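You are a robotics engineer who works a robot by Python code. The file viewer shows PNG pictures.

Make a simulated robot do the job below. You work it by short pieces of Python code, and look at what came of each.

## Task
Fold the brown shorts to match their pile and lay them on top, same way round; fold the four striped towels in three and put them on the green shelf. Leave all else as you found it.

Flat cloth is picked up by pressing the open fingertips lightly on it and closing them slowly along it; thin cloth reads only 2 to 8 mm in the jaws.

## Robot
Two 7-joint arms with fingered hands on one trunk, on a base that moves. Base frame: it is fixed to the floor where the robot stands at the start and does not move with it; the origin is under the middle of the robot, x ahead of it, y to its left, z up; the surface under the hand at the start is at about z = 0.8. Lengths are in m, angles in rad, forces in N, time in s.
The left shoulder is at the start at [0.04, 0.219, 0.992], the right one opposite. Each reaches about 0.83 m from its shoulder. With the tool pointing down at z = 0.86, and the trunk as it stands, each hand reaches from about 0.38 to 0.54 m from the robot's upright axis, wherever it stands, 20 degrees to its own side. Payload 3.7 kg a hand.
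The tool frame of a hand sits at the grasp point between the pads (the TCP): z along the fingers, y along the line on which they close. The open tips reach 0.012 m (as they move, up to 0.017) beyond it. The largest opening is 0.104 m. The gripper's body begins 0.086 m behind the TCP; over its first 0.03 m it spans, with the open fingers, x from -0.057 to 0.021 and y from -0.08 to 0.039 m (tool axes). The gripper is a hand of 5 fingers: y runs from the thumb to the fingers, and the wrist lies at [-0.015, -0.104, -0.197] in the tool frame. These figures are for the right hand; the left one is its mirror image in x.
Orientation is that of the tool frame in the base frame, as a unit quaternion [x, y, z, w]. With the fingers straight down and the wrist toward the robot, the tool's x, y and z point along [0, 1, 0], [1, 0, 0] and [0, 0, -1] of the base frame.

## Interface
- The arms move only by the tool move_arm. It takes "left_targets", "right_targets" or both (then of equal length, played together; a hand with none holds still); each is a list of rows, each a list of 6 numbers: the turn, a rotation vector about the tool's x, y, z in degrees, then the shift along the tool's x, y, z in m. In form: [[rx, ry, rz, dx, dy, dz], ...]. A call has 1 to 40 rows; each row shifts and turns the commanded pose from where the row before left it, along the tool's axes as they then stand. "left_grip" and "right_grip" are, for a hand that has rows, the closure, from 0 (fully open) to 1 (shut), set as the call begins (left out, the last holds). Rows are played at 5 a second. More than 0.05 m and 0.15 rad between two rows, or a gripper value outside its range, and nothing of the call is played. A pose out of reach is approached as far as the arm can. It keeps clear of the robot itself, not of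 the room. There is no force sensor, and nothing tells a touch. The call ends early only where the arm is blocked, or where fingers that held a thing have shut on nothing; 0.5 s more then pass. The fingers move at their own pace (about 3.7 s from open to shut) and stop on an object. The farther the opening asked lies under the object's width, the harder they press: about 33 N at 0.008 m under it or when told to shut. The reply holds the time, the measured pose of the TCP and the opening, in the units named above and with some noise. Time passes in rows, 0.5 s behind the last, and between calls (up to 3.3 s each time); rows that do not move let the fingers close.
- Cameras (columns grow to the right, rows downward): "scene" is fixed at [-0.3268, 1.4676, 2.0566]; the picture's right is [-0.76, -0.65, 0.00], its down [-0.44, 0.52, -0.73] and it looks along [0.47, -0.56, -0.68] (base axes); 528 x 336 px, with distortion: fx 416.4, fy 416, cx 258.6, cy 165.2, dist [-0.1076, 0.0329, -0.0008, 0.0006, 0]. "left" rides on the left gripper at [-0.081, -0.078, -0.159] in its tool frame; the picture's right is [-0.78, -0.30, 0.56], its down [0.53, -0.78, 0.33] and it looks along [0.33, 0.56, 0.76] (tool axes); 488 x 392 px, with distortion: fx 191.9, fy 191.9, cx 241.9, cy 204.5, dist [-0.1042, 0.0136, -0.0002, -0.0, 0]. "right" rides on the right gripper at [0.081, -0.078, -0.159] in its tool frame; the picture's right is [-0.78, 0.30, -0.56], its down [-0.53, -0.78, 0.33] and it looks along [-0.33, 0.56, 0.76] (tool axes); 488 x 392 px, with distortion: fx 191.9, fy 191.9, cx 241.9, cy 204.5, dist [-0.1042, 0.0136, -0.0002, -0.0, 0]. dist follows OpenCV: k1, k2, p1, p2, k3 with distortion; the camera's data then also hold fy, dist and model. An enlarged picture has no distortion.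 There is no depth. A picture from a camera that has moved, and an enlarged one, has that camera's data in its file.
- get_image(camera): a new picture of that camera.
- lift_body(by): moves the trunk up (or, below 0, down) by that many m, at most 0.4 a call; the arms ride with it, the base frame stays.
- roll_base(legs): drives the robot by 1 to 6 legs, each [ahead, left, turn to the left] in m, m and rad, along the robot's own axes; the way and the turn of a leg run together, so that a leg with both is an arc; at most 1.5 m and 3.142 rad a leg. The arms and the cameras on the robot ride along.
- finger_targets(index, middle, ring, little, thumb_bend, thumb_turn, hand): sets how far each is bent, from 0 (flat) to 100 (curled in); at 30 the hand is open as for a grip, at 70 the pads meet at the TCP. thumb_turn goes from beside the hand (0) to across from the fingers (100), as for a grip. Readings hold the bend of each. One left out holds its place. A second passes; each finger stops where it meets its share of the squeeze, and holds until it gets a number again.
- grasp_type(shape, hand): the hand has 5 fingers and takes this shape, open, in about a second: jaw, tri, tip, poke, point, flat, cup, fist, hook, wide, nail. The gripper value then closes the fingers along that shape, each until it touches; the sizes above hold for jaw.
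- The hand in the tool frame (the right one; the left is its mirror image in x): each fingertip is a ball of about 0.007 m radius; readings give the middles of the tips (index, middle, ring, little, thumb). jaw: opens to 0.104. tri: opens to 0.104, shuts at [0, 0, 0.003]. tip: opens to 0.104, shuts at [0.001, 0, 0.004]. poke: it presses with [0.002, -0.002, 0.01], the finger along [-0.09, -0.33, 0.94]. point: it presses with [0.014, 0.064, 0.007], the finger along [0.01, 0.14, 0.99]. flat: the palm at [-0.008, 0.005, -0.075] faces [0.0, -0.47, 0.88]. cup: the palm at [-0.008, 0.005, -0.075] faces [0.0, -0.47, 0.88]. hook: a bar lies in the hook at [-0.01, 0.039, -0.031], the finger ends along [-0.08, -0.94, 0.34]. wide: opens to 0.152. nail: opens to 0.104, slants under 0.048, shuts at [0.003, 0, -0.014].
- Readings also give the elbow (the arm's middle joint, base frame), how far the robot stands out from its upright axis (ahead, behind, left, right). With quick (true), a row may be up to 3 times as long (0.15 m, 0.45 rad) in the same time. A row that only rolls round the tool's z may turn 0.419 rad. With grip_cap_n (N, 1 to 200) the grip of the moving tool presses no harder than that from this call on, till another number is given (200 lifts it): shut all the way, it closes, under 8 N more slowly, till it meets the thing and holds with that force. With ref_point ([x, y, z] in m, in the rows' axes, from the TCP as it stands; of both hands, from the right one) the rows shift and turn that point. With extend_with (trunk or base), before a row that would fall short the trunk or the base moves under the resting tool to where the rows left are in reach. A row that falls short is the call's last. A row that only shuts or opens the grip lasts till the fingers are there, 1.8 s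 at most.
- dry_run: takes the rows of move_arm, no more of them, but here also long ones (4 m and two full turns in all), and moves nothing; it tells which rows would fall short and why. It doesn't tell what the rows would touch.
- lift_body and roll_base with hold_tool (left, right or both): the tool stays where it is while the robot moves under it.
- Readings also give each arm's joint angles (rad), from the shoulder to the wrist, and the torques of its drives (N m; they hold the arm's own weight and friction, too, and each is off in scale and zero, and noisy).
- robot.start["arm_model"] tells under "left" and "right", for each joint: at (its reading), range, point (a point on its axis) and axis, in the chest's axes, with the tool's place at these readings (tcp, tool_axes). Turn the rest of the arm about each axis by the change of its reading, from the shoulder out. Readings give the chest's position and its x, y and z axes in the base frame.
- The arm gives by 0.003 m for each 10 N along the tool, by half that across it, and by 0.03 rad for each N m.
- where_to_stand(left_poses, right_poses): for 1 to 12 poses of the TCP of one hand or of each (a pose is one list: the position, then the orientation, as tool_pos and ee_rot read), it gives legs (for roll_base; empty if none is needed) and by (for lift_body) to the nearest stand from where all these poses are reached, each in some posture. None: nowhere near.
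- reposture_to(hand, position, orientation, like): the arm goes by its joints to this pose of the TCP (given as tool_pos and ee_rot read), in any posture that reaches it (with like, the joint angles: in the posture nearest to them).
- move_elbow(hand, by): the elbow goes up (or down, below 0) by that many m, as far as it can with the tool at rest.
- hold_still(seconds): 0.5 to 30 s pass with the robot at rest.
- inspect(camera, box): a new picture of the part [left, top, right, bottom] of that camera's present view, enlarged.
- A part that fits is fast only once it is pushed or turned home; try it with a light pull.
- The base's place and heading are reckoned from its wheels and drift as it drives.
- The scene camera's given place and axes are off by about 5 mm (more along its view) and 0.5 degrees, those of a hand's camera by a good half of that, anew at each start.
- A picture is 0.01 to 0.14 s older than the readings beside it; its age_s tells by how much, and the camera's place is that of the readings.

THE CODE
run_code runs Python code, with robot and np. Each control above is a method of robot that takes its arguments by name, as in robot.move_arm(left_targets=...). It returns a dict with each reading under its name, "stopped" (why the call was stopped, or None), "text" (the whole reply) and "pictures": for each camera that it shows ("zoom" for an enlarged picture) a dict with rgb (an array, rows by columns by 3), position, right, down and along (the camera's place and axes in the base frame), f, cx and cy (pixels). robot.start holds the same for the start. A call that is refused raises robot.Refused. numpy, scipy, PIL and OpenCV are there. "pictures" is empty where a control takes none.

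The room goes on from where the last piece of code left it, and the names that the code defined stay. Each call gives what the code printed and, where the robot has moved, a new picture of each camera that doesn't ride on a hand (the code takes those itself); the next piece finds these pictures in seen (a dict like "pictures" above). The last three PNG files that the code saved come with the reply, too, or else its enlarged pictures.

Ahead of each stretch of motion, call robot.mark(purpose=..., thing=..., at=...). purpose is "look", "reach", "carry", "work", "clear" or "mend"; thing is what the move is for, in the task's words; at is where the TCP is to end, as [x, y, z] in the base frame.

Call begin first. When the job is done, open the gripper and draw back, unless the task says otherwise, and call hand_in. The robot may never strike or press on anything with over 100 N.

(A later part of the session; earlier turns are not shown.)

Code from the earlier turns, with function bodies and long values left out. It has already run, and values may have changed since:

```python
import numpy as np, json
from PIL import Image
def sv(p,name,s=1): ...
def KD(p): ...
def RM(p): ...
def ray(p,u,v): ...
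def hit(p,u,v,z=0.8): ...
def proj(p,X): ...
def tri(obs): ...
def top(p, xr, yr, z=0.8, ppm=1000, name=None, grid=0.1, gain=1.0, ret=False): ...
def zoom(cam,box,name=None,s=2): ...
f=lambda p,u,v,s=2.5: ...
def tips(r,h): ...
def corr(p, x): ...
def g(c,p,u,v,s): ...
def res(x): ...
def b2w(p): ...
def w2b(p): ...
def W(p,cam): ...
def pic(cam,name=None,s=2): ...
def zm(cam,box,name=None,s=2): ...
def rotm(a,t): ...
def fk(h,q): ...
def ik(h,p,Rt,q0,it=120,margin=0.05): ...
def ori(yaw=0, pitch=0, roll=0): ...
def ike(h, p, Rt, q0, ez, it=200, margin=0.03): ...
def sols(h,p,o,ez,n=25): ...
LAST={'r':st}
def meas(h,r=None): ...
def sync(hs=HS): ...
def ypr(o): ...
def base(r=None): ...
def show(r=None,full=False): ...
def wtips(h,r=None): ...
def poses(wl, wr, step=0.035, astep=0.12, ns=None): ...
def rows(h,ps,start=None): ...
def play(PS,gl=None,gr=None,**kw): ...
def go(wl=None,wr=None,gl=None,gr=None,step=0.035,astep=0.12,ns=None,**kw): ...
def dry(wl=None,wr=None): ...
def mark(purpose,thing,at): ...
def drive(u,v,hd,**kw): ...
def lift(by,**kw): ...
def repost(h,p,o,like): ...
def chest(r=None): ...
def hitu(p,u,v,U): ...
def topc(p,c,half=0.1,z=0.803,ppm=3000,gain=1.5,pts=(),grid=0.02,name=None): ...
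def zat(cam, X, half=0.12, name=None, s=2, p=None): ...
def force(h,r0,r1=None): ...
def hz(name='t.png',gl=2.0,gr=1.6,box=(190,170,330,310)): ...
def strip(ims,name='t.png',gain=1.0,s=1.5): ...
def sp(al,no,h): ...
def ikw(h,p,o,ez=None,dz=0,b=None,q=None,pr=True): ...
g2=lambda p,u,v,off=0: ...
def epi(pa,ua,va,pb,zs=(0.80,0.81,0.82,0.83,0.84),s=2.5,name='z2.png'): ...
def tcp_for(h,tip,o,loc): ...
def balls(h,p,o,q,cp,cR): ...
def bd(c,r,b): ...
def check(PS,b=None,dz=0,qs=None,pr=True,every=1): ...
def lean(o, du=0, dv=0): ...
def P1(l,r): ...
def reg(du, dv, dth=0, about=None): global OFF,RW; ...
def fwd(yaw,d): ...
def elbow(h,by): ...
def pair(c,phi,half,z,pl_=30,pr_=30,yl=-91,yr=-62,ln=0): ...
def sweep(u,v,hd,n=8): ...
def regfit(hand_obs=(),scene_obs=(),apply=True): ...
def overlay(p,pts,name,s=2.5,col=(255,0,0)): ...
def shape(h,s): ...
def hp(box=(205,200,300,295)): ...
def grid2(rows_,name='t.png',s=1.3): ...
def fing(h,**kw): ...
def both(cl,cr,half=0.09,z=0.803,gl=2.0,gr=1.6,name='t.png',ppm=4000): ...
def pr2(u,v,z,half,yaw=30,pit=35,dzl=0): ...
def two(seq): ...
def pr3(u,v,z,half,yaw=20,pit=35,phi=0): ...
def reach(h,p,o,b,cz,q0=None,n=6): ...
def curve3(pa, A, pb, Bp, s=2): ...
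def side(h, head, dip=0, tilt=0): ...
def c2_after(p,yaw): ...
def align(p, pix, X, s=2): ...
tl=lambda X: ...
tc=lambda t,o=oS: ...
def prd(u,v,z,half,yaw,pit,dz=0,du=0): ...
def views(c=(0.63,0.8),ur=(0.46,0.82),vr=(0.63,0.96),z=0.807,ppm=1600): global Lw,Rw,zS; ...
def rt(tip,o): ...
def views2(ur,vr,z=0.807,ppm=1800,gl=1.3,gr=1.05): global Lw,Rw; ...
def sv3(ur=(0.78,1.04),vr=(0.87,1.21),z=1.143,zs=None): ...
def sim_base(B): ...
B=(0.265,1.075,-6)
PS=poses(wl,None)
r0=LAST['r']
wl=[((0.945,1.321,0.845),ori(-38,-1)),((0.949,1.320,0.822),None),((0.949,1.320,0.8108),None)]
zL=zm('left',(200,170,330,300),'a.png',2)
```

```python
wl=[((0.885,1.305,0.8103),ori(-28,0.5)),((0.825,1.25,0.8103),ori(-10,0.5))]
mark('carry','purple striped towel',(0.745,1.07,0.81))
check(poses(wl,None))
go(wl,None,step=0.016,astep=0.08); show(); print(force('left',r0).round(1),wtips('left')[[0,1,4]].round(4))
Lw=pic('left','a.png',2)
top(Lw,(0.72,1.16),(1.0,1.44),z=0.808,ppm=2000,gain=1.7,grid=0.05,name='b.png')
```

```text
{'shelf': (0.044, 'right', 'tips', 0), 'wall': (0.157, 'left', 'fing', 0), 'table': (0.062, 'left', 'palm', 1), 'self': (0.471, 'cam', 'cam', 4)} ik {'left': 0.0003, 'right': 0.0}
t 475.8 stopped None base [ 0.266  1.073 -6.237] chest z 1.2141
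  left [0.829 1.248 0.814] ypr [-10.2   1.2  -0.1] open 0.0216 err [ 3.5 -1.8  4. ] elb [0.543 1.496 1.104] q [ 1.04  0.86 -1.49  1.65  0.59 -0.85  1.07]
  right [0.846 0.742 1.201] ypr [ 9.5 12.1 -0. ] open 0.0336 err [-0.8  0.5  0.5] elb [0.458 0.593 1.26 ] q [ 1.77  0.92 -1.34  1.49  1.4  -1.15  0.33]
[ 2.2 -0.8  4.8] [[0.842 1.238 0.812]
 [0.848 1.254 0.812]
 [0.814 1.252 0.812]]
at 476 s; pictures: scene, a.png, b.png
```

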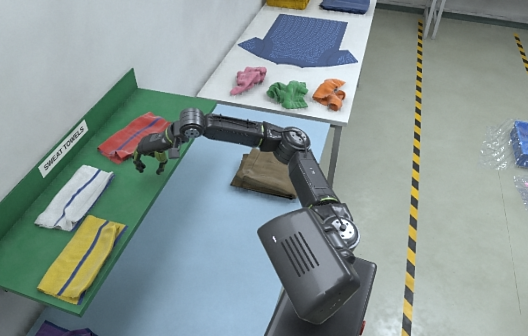

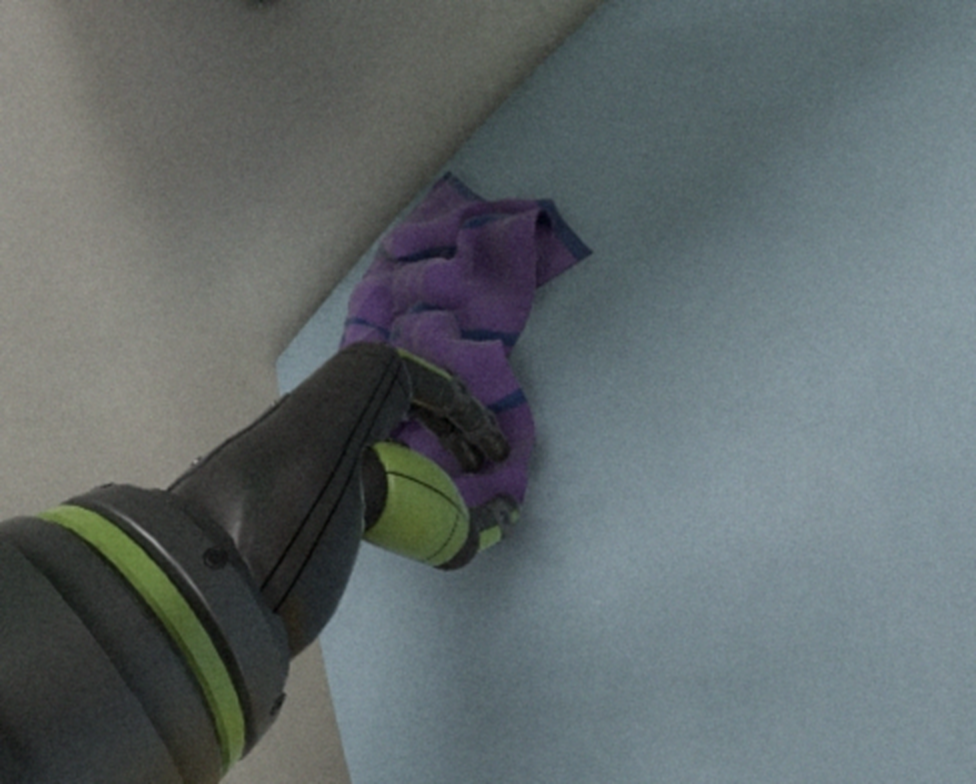

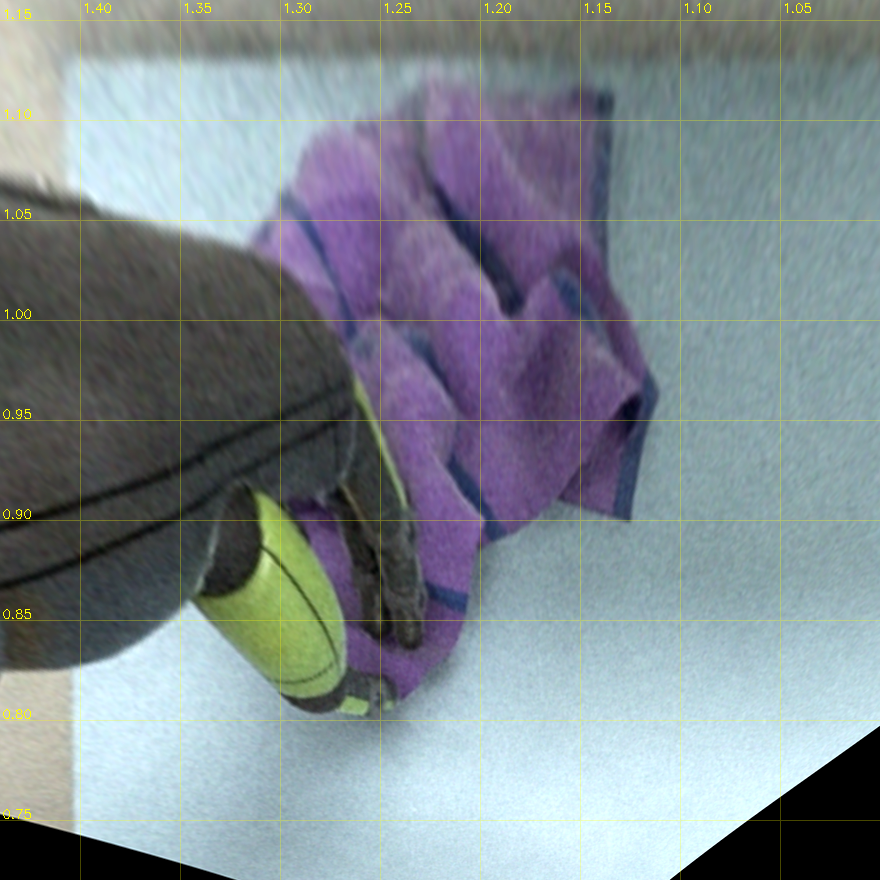

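```python
wl=[((0.785,1.185,0.8103),ori(4,0.5)),((0.755,1.11,0.8103),ori(16,0.5)),((0.738,1.03,0.8103),ori(24,0.5))]
wr=[((0.755,0.745,1.20),ori(18,14)),((0.725,0.76,1.10),ori(25,16)),((0.72,0.78,1.0),ori(30,16))]
check(poses(wl,wr),pr=2); dry(wl,wr)
```

```text
{'shelf': (0.034, 'right', 'fing', 6), 'wall': (0.271, 'left', 'fing', 0), 'table': (0.062, 'left', 'palm', 0), 'self': (0.099, 'cam', 'fing', 9)} ik {'left': 0.0, 'right': 0.0}
      left [ 0.92  0.15 -1.48  1.53  0.29 -1.74  1.21] [ 1.    0.82 -1.45  1.78  0.5  -0.98  1.82]
      right [ 1.34  1.   -1.49  1.61  1.33 -1.15  0.16] [ 1.76  1.35 -1.28  2.05  1.52 -0.55  0.33]
every row is in reach
at 476 s; pictures: scene
```

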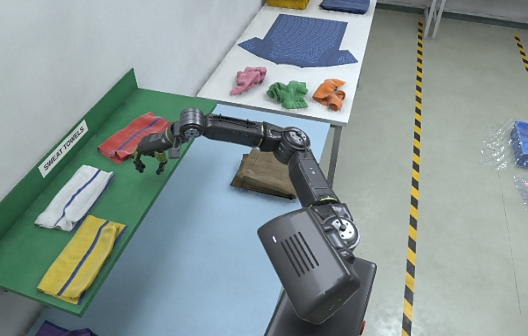

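```python
go(wl,wr,step=0.02,astep=0.08); show(); print(force('left',r0).round(1),wtips('left')[[0,1,4]].round(4))
Lw=pic('left'); Rw=pic('right'); Sc=pic('scene')
strip([Lw['rgb'],Rw['rgb']],'a.png',1.3)
a=top(Lw,(0.62,1.16),(0.90,1.40),z=0.808,ppm=1400,gain=1.7,grid=0.05); b=top(Rw,(0.62,1.16),(0.90,1.40),z=0.808,ppm=1400,gain=1.4,grid=0.05)
Image.fromarray(np.hstack([a,b])).save('b.png')
```

```text
t 480.4 stopped None base [ 0.266  1.073 -6.237] chest z 1.214
  left [0.739 1.028 0.813] ypr [24.1  0.7  0.1] open 0.0218 err [ 1.5 -1.9  2.8] elb [0.584 1.289 1.026] q [ 0.92  0.14 -1.45  1.53  0.3  -1.74  1.82]
  right [0.721 0.779 1.   ] ypr [30.2 16.  -0.2] open 0.0336 err [ 0.9 -1.4 -0.2] elb [0.341 0.542 1.193] q [ 1.32  1.33 -1.46  2.03  1.33 -0.56  0.14]
[ 6.   0.9 -3.2] [[0.756 1.027 0.809]
 [0.752 1.043 0.81 ]
 [0.723 1.022 0.811]]
at 480 s; pictures: scene, a.png, b.png
```

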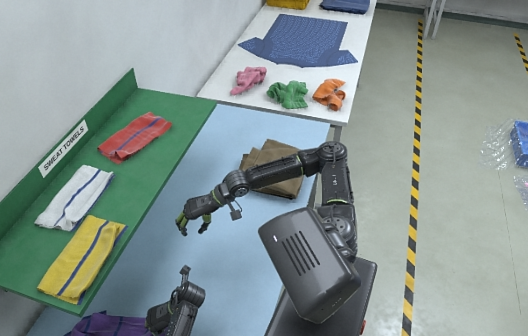

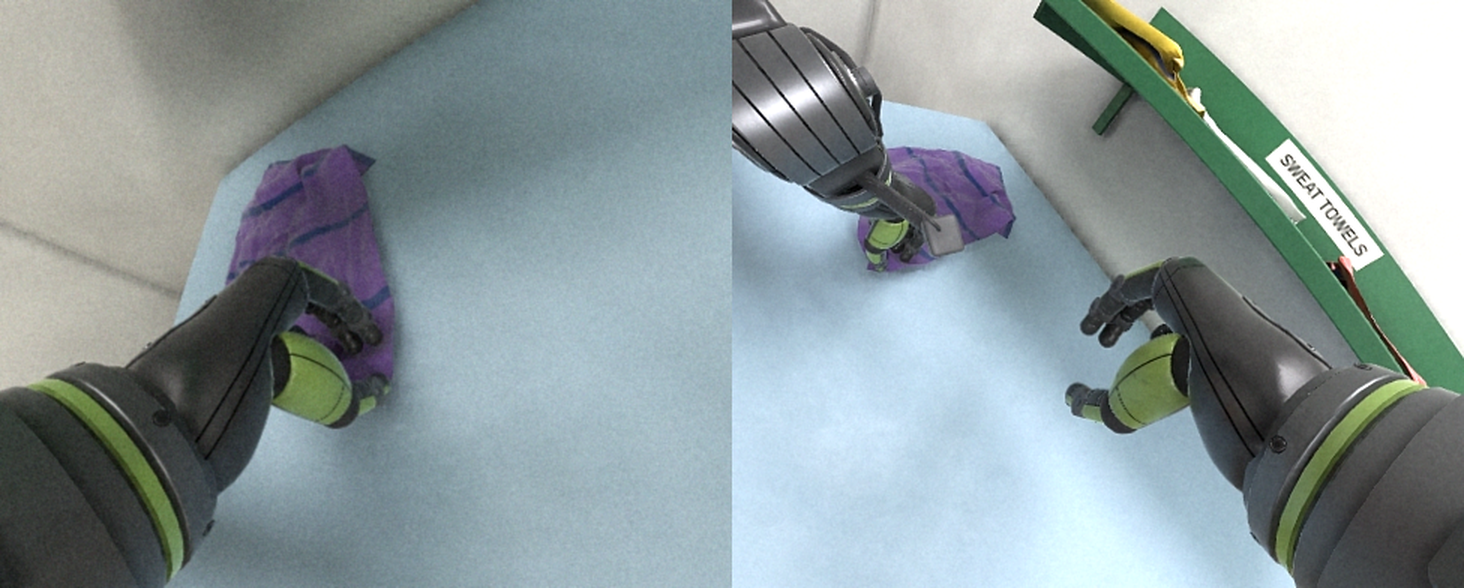

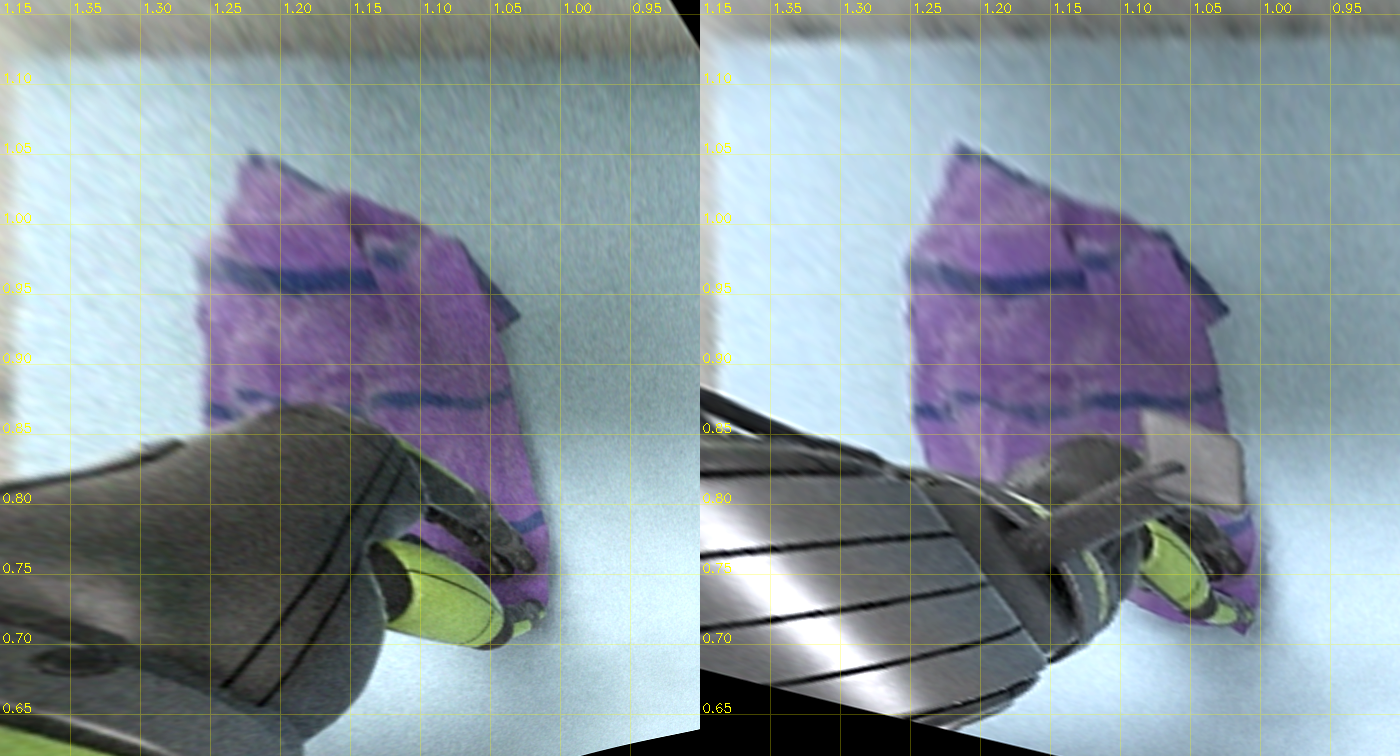

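```python
wl=[((0.738,1.035,0.845),ori(22,1)),((0.735,1.14,0.885),ori(0,2)),((0.735,1.245,0.885),ori(-20,2))]
wr=[((0.72,0.79,0.99),ori(30,14)),((0.72,0.88,0.94),ori(28,8)),((0.722,1.0,0.885),ori(25,2))]
check(poses(wl,wr),pr=2)
mark('reach','purple striped towel',(0.73,1.03,0.811))
go(wl,wr,gl=0.72,gr=0.72); show()
views2((0.62,0.90),(0.95,1.31),z=0.806,ppm=2000,gl=1.7,gr=1.4)
```

```text
{'shelf': (0.068, 'right', 'fing', 0), 'wall': (0.343, 'left', 'fing', 9), 'table': (0.08, 'left', 'palm', 0), 'self': (0.082, 'cam', 'fing', 1)} ik {'left': 0.0003, 'right': 0.0003}
      left [ 0.94  0.18 -1.44  1.59  0.31 -1.79  1.01] [ 1.04  1.12 -1.42  2.13  0.62 -0.94  1.8 ]
      right [ 1.15  0.57 -1.53  1.92  0.63 -1.08  0.2 ] [ 1.32  1.3  -1.47  2.08  1.29 -0.58  0.96]
t 483.6 stopped None base [ 0.266  1.073 -6.237] chest z 1.214
  left [0.736 1.245 0.886] ypr [-20.2   2.2   0.2] open 0.0277 err [0.9 0.3 0.7] elb [0.494 1.549 1.134] q [ 1.02  1.11 -1.41  2.12  0.61 -0.97  1.  ]
  right [0.722 0.999 0.885] ypr [25.2  2.  -0.2] open 0.0288 err [ 0.4 -0.9  0.2] elb [0.514 0.668 1.105] q [ 1.16  0.59 -1.54  1.94  0.63 -1.07  0.96]
at 484 s; pictures: scene, t.png, a.png
```

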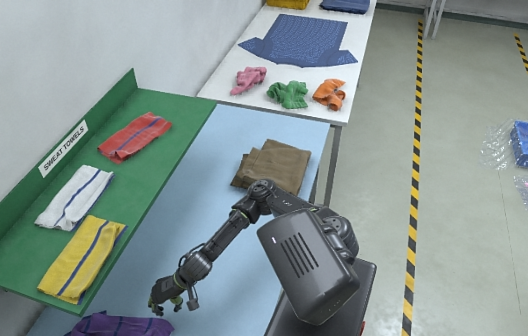

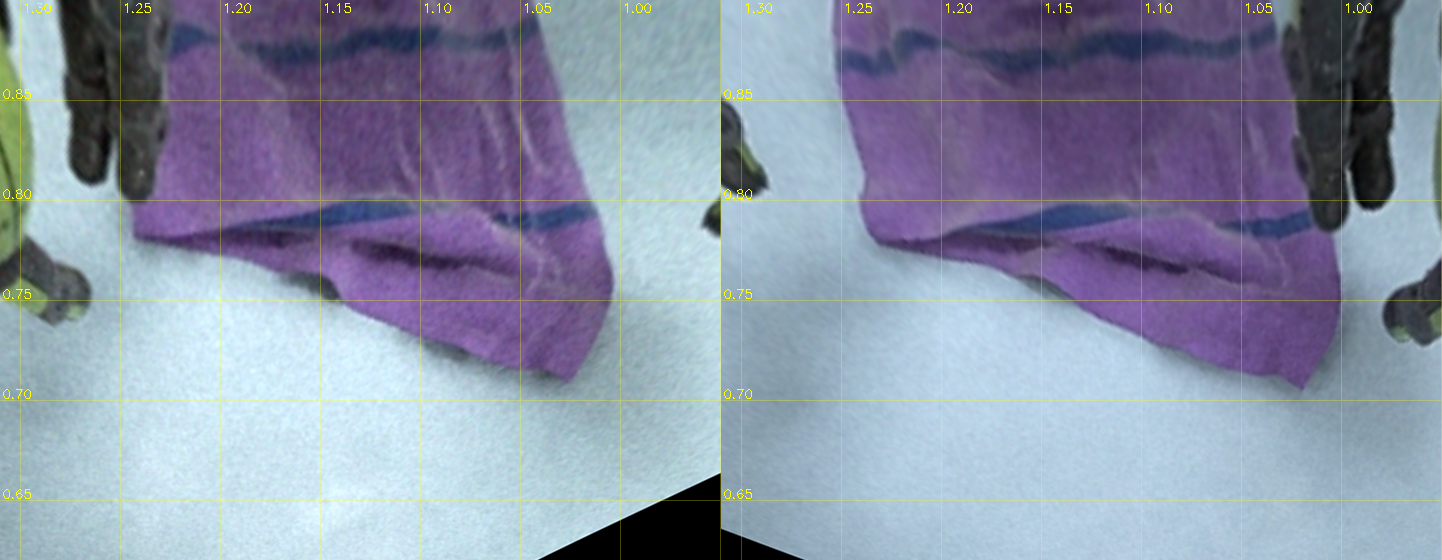

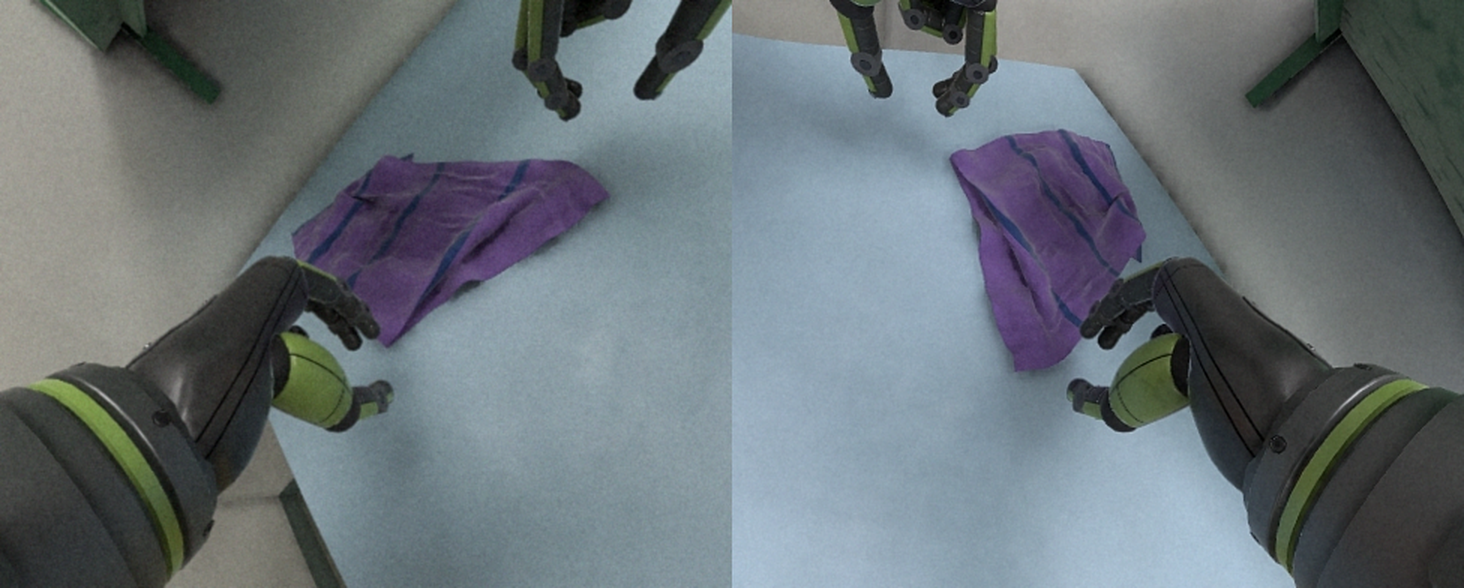

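```python
zL=zm('left',(225,165,335,255),None); Image.fromarray(np.clip(zL['rgb']*1.9,0,255).astype(np.uint8)).resize((976,784),Image.LANCZOS).save('a.png')
zR=zm('right',(125,80,225,190),None); Image.fromarray(np.clip(zR['rgb']*1.5,0,255).astype(np.uint8)).resize((976,784),Image.LANCZOS).save('b.png')
```

```text
at 484 s; pictures: a.png, b.png
```

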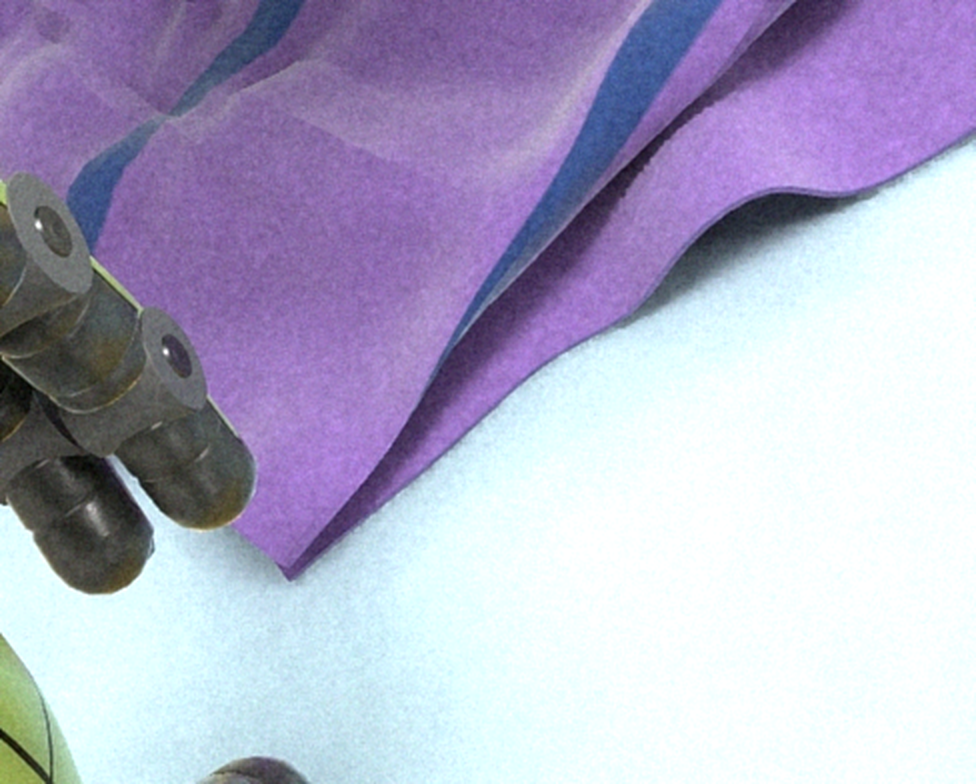

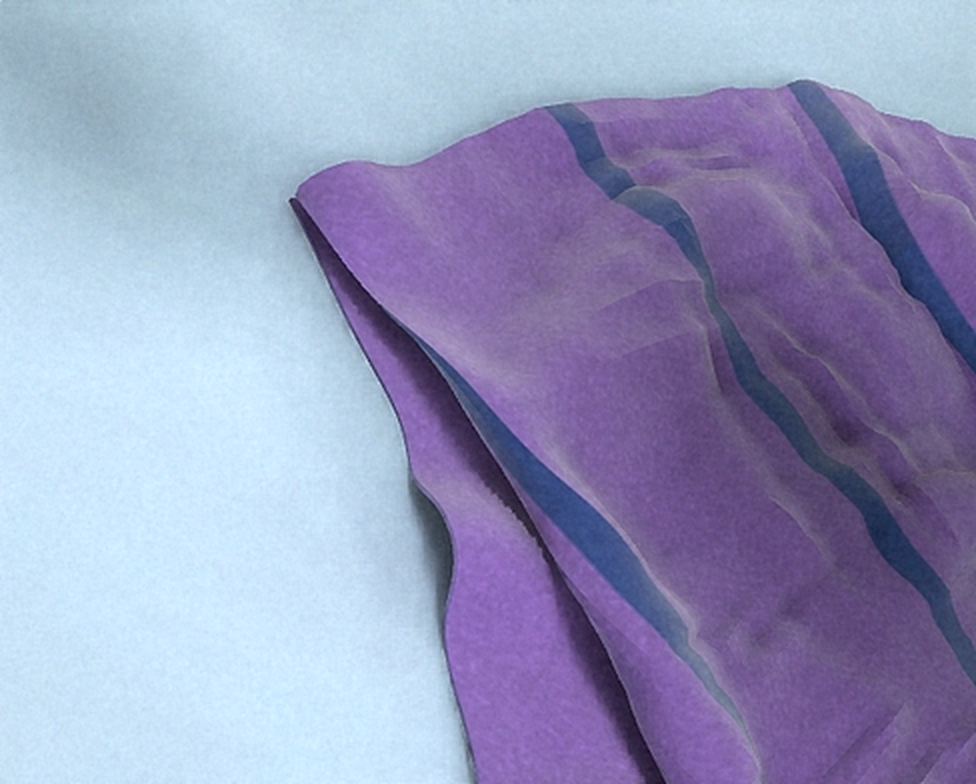

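```python
show()
Lw=pic('left'); Rw=pic('right')
zL=zm('left',(225,165,335,255),None); zR=zm('right',(125,80,225,190),None)
sL=976/zL['rgb'].shape[1]; sR=976/zR['rgb'].shape[1]; print(zL['rgb'].shape,zR['rgb'].shape)
P2=hit(*f(zL,290,580,2),z=0.805); print('P2',P2)
aR=align(zR,[(290,200)],[P2])
print('edge',[hit(*f(zL,*p,2),z=0.805).round(3) for p in [(350,528),(450,442),(545,362),(625,320)]])
print('pleat'); curve3(zL,[(330,520),(375,465),(420,400),(470,325),(560,232)],aR,[(297,197),(340,255),(385,308),(425,352),(470,420),(520,500),(560,570)])
print('P1',hit(*g2(Rw,1017,372,732),z=0.805),hit(*g2(Lw,609,197),z=0.805))
```

```text
t 483.6 stopped None base [ 0.266  1.073 -6.237] chest z 1.214
  left [0.736 1.245 0.886] ypr [-20.2   2.2   0.2] open 0.0277 err [0.9 0.3 0.7] elb [0.494 1.549 1.134] q [ 1.02  1.11 -1.41  2.12  0.61 -0.97  1.  ]
  right [0.722 0.999 0.885] ypr [25.2  2.  -0.2] open 0.0288 err [ 0.4 -0.9  0.2] elb [0.514 0.668 1.105] q [ 1.16  0.59 -1.54  1.94  0.63 -1.07  0.96]
(392, 488, 3) (392, 488, 3)
P2 [0.78  1.244 0.805]
shift [[-0.002, 0.0075, 0.0047]]
edge [array([0.778, 1.23 , 0.805]), array([0.774, 1.208, 0.805]), array([0.77 , 1.187, 0.805]), array([0.764, 1.174, 0.805])]
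pleat
(330, 520) [320. 228.] [0.778 1.23  0.812] 0.0
(375, 465) [351. 268.] [0.776 1.218 0.814] 0.0
(420, 400) [392. 316.] [0.778 1.205 0.814] 0.0
(470, 325) [474. 426.] [0.797 1.19  0.789] 0.0
(560, 232) [520. 500.] [0.794 1.167 0.791] 0.0001
P1 [0.707 1.018 0.805] [0.709 1.026 0.805]
at 484 s; pictures: 796_zoom.png, 797_zoom.png
```

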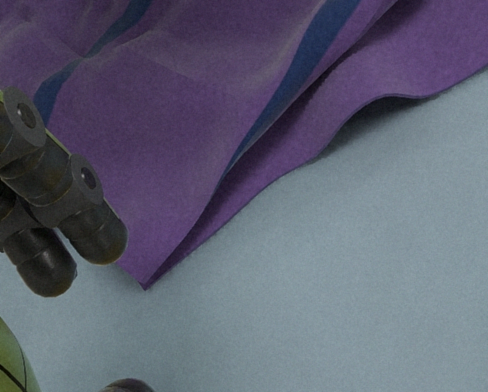

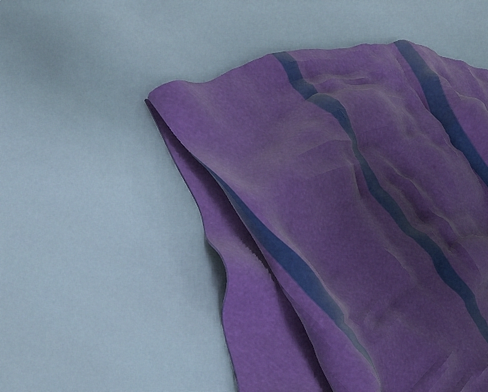

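```python
oT=ori(-17,28); thl=np.array([0,-0.0286,0.0035])
tt=lambda t,o=oT:(np.array(t)-o.apply(thl),o)
P1c=np.array([0.707,1.019]); d=np.array([np.cos(np.radians(27)),np.sin(np.radians(27))]); TR=P1c+0.026*d
wl=[tt((0.748,1.213,0.84)),tt((0.757,1.211,0.8150)),tt((0.791,1.207,0.8148))]
wr=[((*TR,0.85),ori(27,-1)),((*TR,0.835),None),(None,None)]
check(poses(wl,wr),pr=2); dry(wl,wr)
mark('reach','purple striped towel',wl[-1][0])
go(wl,wr,gl=0.6,gr=0.73,ns=[5,3,4]); show(); print(wtips('left')[[0,1,4]].round(4))
zL=zm('left',(200,180,330,300),None); Image.fromarray(np.clip(zL['rgb']*1.8,0,255).astype(np.uint8)).resize((976,784),Image.LANCZOS).save('a.png')
zR=zm('right',(70,60,200,180),None); Image.fromarray(np.clip(zR['rgb']*1.5,0,255).astype(np.uint8)).resize((976,784),Image.LANCZOS).save('b.png')
both(None,TR,half=0.06,z=0.805,gr=1.5,ppm=5000)
```

```text
{'shelf': (0.129, 'right', 'wrist', 3), 'wall': (0.288, 'left', 'fing', 5), 'table': (0.072, 'left', 'palm', 4), 'self': (0.062, 'cam', 'cam', 3)} ik {'left': 0.0001, 'right': 0.0003}
      left [ 0.63  0.88 -1.41  1.83 -0.38 -0.91  1.13] [ 0.94  1.1  -1.33  2.12  0.4  -0.74  1.56]
      right [ 1.11  0.45 -1.58  1.74  0.62 -1.06  0.92] [ 1.15  0.55 -1.55  1.89  0.65 -1.01  0.96]
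every row is in reach
t 486.5 stopped None base [ 0.266  1.073 -6.237] chest z 1.2141
  left [0.814 1.2   0.832] ypr [-17.1  28.    0.1] open 0.0398 err [ 0.3 -0.3  0.3] elb [0.496 1.506 1.053] q [ 0.71  0.88 -1.34  1.83 -0.32 -0.75  1.53]
  right [0.731 1.03  0.834] ypr [27.  -0.9 -0.2] open 0.0286 err [ 0.8 -0.7 -0.6] elb [0.528 0.706 1.08 ] q [ 1.1   0.45 -1.57  1.75  0.62 -1.01  0.92]
[[0.837 1.183 0.841]
 [0.842 1.201 0.842]
 [0.791 1.207 0.816]]
at 486 s; pictures: scene, a.png, b.png, t.png
```

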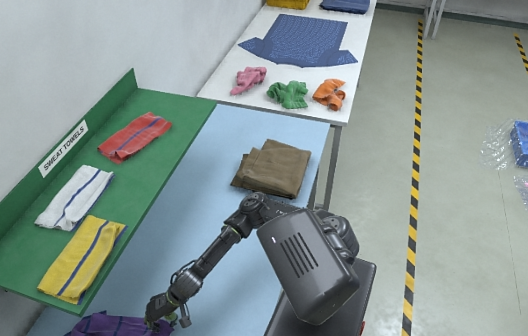

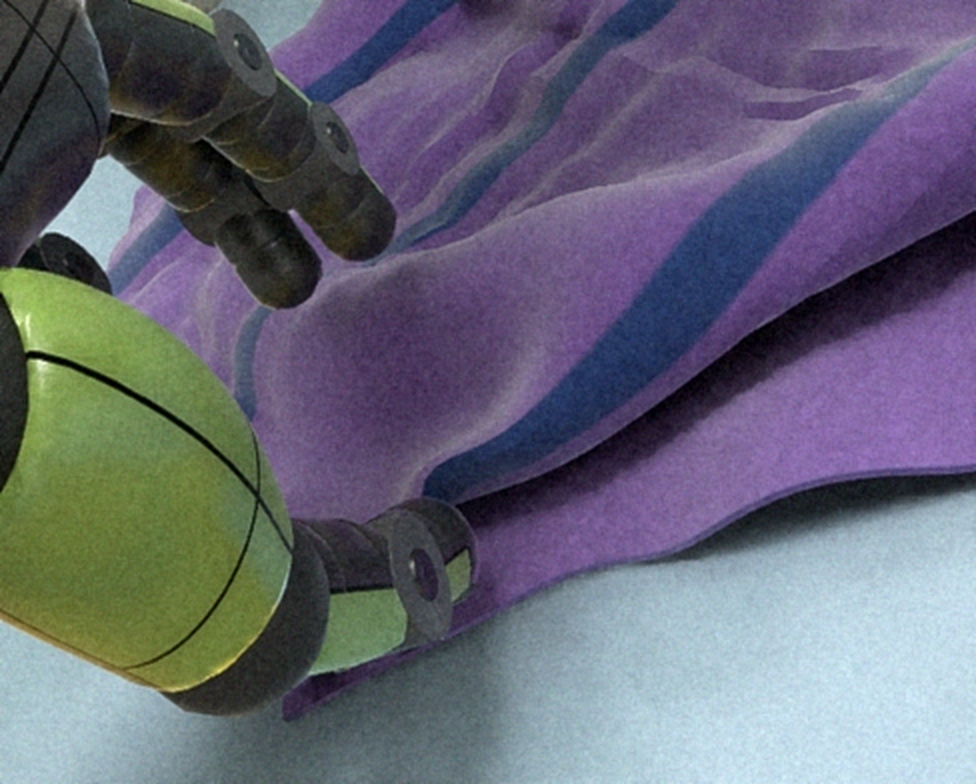

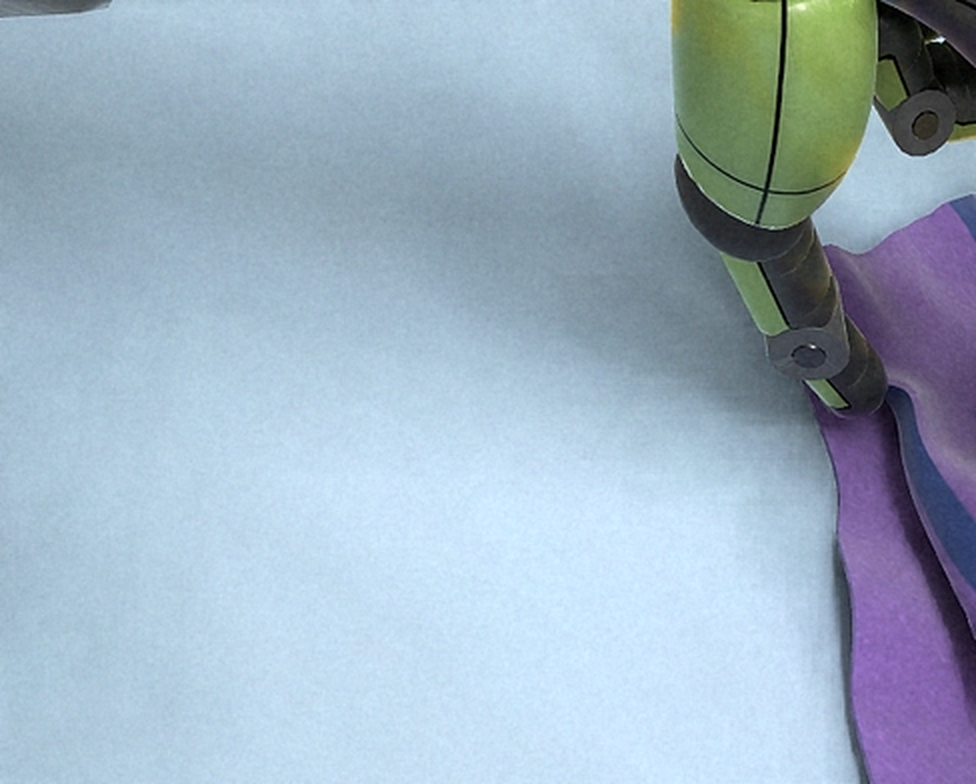

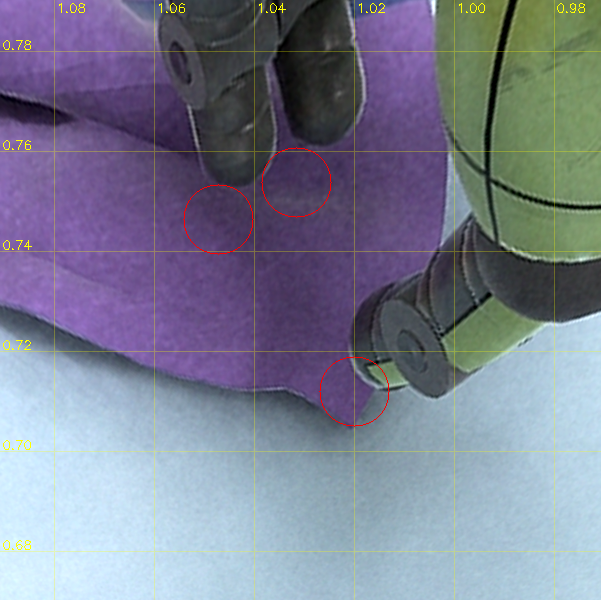

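```python
r0=LAST['r']
go([tt((0.793,1.207,0.8075))],[((TR[0],TR[1]+0.001,0.811),None)],ns=[4]); print(force('left',r0).round(1),force('right',r0).round(1),wtips('left')[4].round(4),wtips('right')[[0,1,4]].round(4))
wl=[tt((0.757,1.213,0.8072)),tt((0.718,1.216,0.8072))]
mark('work','purple striped towel',wl[-1][0])
check(poses(wl,None))
go(wl,None,step=0.012); show(); print(force('left',r0).round(1),wtips('left')[4].round(4))
views2((0.64,0.90),(0.97,1.31),z=0.806,ppm=2100,gl=1.7,gr=1.4)
```

```text
[-5.4  3.1  6.6] [-0.4 -1.2  6.5] [0.794 1.206 0.811] [[0.745 1.047 0.809]
 [0.754 1.033 0.81 ]
 [0.713 1.021 0.811]]
   {'shelf': (0.147, 'right', 'wrist', 3), 'wall': (0.304, 'left', 'fing', 0), 'table': (0.063, 'right', 'palm', 3), 'self': (0.054, 'cam', 'cam', 0)} ik {'left': 0.0, 'right': 0.0001}
t 489.8 stopped None base [ 0.266  1.073 -6.237] chest z 1.2133
  left [0.742 1.209 0.827] ypr [-17.2  28.2   0.2] open 0.0434 err [ 1.4 -0.5  3. ] elb [0.461 1.53  1.053] q [ 0.56  0.98 -1.34  2.04 -0.47 -0.87  1.61]
  right [0.731 1.031 0.814] ypr [27.  -0.6 -0.2] open 0.0269 err [ 1.3 -0.5  2.7] elb [0.526 0.71  1.073] q [ 1.08  0.44 -1.6   1.7   0.58 -0.96  0.93]
[ 5.  -2.2  3.1] [0.719 1.216 0.81 ]
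at 490 s; pictures: scene, t.png, a.png
```

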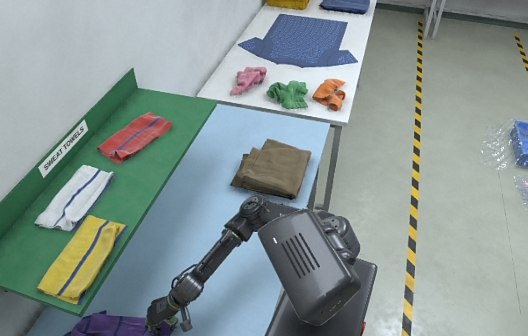

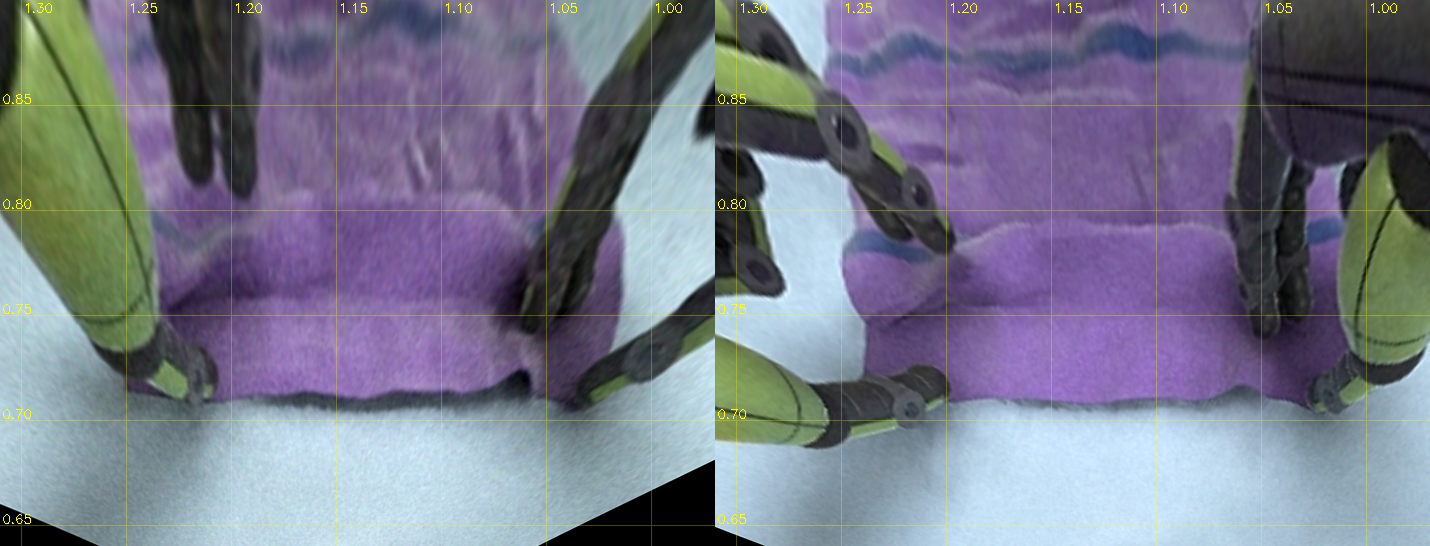

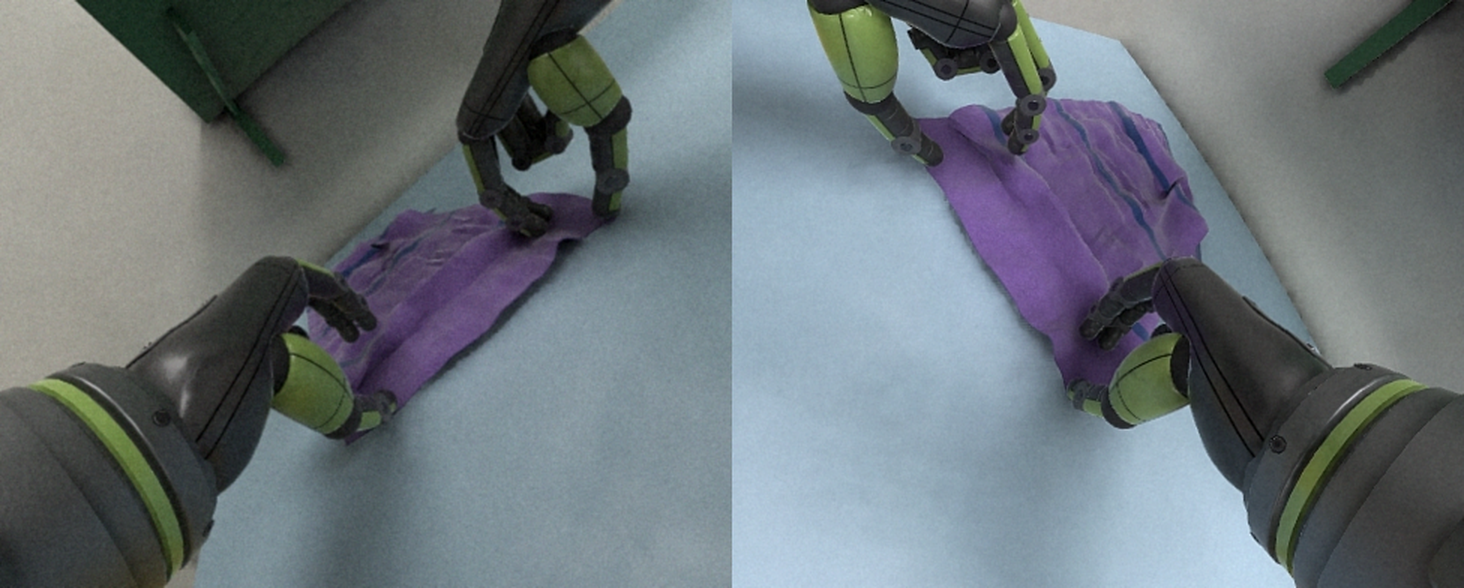

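```python
P2=np.array([0.689,1.248]); dL=np.array([np.cos(np.radians(-30)),np.sin(np.radians(-30))]); TL=P2+0.026*dL
wl=[tt((0.693,1.215,0.8072)),tt((0.693,1.218,0.824)),((*TL,0.838),ori(-30,-1))]
check(poses(wl,None),pr=2)
mark('reach','purple striped towel',(*TL,0.811))
go(wl[:1],None,ns=[3]); go(wl[1:],None,gl=0.74,ns=[2,5]); show()
both(TL,TR,half=0.065,z=0.805,gl=1.9,gr=1.5,ppm=5000)
```

```text
{'shelf': (0.147, 'right', 'wrist', 6), 'wall': (0.344, 'right', 'fing', 0), 'table': (0.063, 'right', 'palm', 6), 'self': (0.077, 'cam', 'cam', 3)} ik {'left': 0.0001, 'right': 0.0001}
      left [ 0.5   1.   -1.54  2.05 -0.53 -0.92  0.86] [ 1.01  1.1  -1.35  2.15  0.63 -0.8   1.64]
      right [ 1.07  0.43 -1.61  1.69  0.58 -0.96  0.93] [ 1.07  0.43 -1.61  1.69  0.58 -0.96  0.93]
t 493.5 stopped None base [ 0.266  1.073 -6.237] chest z 1.2142
  left [0.712 1.234 0.839] ypr [-30.1  -0.9   0.4] open 0.0255 err [ 0.7 -0.9  1.1] elb [0.498 1.544 1.126] q [ 1.    1.08 -1.53  2.06  0.62 -0.83  0.87]
  right [0.732 1.031 0.813] ypr [27.1 -0.8 -0.2] open 0.0204 err [ 1.7 -0.5  2.4] elb [0.526 0.71  1.073] q [ 1.08  0.44 -1.6   1.7   0.58 -0.96  0.93]
at 494 s; pictures: scene, t.png
```

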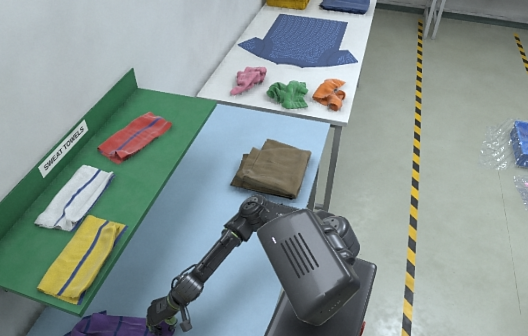

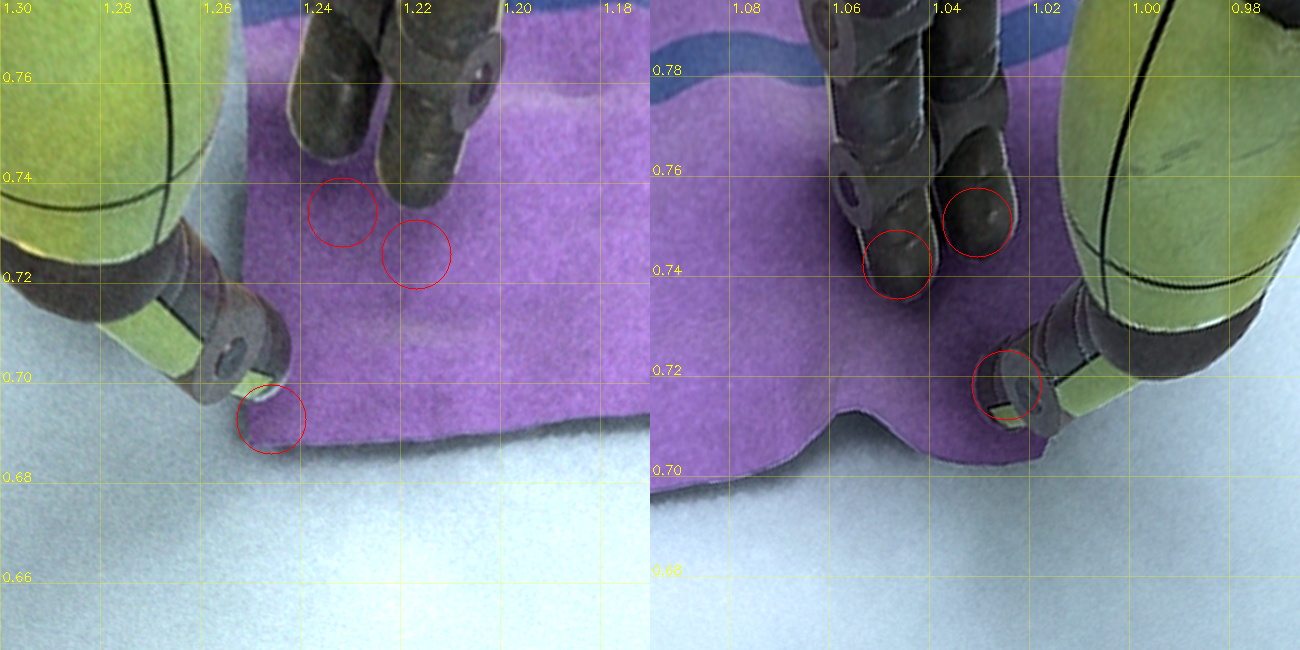

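```python
r0=LAST['r']; TL=TL+[0.002,-0.003]
go([((*TL,0.821),None),((*TL,0.8108),None)],None,ns=[2,3]); print(force('left',r0).round(1),wtips('left')[[0,1,4]].round(4))
go([(None,None)],[(None,None)],gl=0.99,gr=0.99,ns=[7]); print(LAST['r']['left_bend'],LAST['r']['right_bend'])
mark('carry','purple striped towel',(0.74,1.23,1.27))
go([((TL[0]+0.008,TL[1]-0.002,0.845),ori(-30,4))],[((TR[0]+0.002,TR[1]-0.001,0.845),ori(27,4))],ns=[3]); show()
hz(gl=1.9,gr=1.5)
```

```text
[ 2.1 -0.1  4.4] [[0.729 1.213 0.809]
 [0.736 1.228 0.809]
 [0.695 1.242 0.811]]
!! time_s: 496.9
left_tool_pos: [0.1449, 1.4135, 0.8137]
left_ee_rot: [0.738, 0.675, -0.005, -0.007]
left_opening: 0.0
left_shape: tri
left_bend: [71.0, 72.0, 99.0, 100.0, 70.0, 100.0]
left_fingertips: [[-0.01, 0.0005, 0.0033], [0.009, -0.0012, 0.0026], [0.0249, -0.0066, -0.0621], [0.0363, -0.008, -0.0672], [0.0001, -0.0001, 0.0031]]
left_joint angles: [0.953, 1.044, -1.531, 2.002, 0.562, -0.792, 0.887]
left_joint torques: [8.07, 5.12, 6.33, 2.71, -0.46, 0.11, 0.0]
left_elbow: [-0.178, 1.6009, 1.1129]
right_tool_pos: [0.2455, 1.2393, 0.8137]
right_ee_rot: [0.326, 0.945, -0.007, -0.001]
right_open
[71.0, 72.0, 99.0, 100.0, 70.0, 100.0] [71.0, 75.0, 97.0, 98.0, 70.0, 100.0]
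t 498.1 stopped None base [ 0.266  1.073 -6.237] chest z 1.2141
  left [0.722 1.23  0.845] ypr [-30.1   4.1   0.1] open 0.0 err [ 0.1 -0.  -0.1] elb [0.49  1.547 1.122] q [ 0.95  1.1  -1.48  2.07  0.52 -0.77  0.92]
  right [0.732 1.03  0.845] ypr [27.1  4.1 -0. ] open 0.0 err [0.1 0.1 0.4] elb [0.519 0.695 1.078] q [ 1.08  0.5  -1.56  1.81  0.51 -0.98  0.98]
at 498 s; pictures: scene, t.png
```

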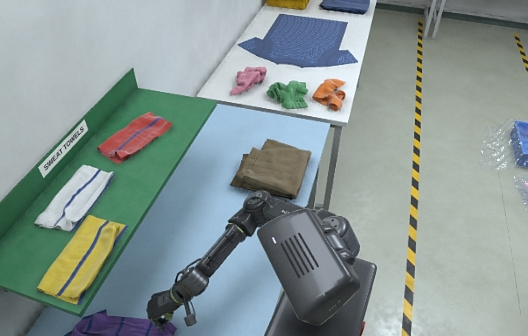

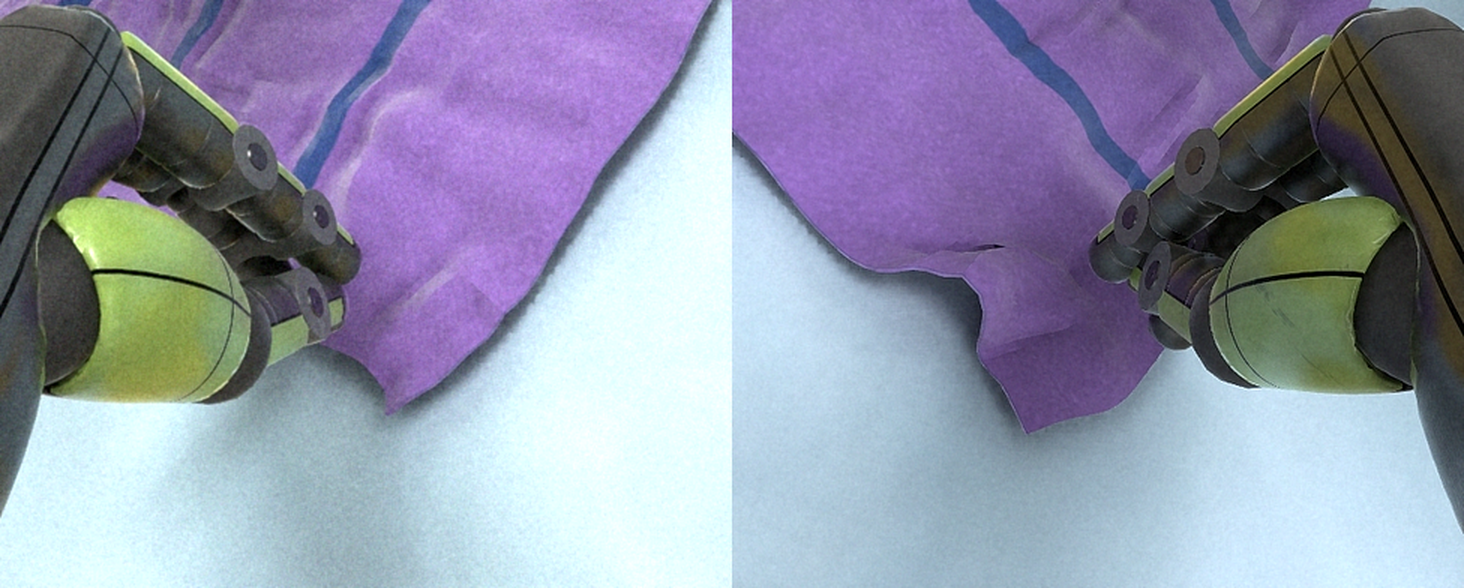

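```python
print(LAST['r']['stopped'])
mark('mend','purple striped towel',(*TL,0.81))
go([((TL[0]+0.004,TL[1],0.836),ori(-30,0))],[((TR[0],TR[1],0.836),ori(27,0))],gl=0.66,gr=0.66,ns=[7]); show(); print(LAST['r']['left_bend'],LAST['r']['right_bend'])
both(TL,TR,half=0.065,z=0.805,gl=1.9,gr=1.5,ppm=5000)
```

```text
None
t 500.5 stopped None base [ 0.266  1.073 -6.237] chest z 1.2141
  left [0.718 1.233 0.836] ypr [-30.1   0.4  -0.1] open 0.0347 err [ 0.3  0.9 -0.4] elb [0.496 1.543 1.121] q [ 0.97  1.08 -1.5   2.04  0.59 -0.8   0.87]
  right [0.729 1.031 0.836] ypr [27.1  0.4  0. ] open 0.0367 err [-1.2  0.1 -0.2] elb [0.525 0.703 1.079] q [ 1.09  0.46 -1.57  1.77  0.58 -1.    0.94]
[56.0, 56.0, 95.0, 96.0, 58.0, 100.0] [56.0, 57.0, 95.0, 96.0, 55.0, 100.0]
at 501 s; pictures: scene, t.png
```

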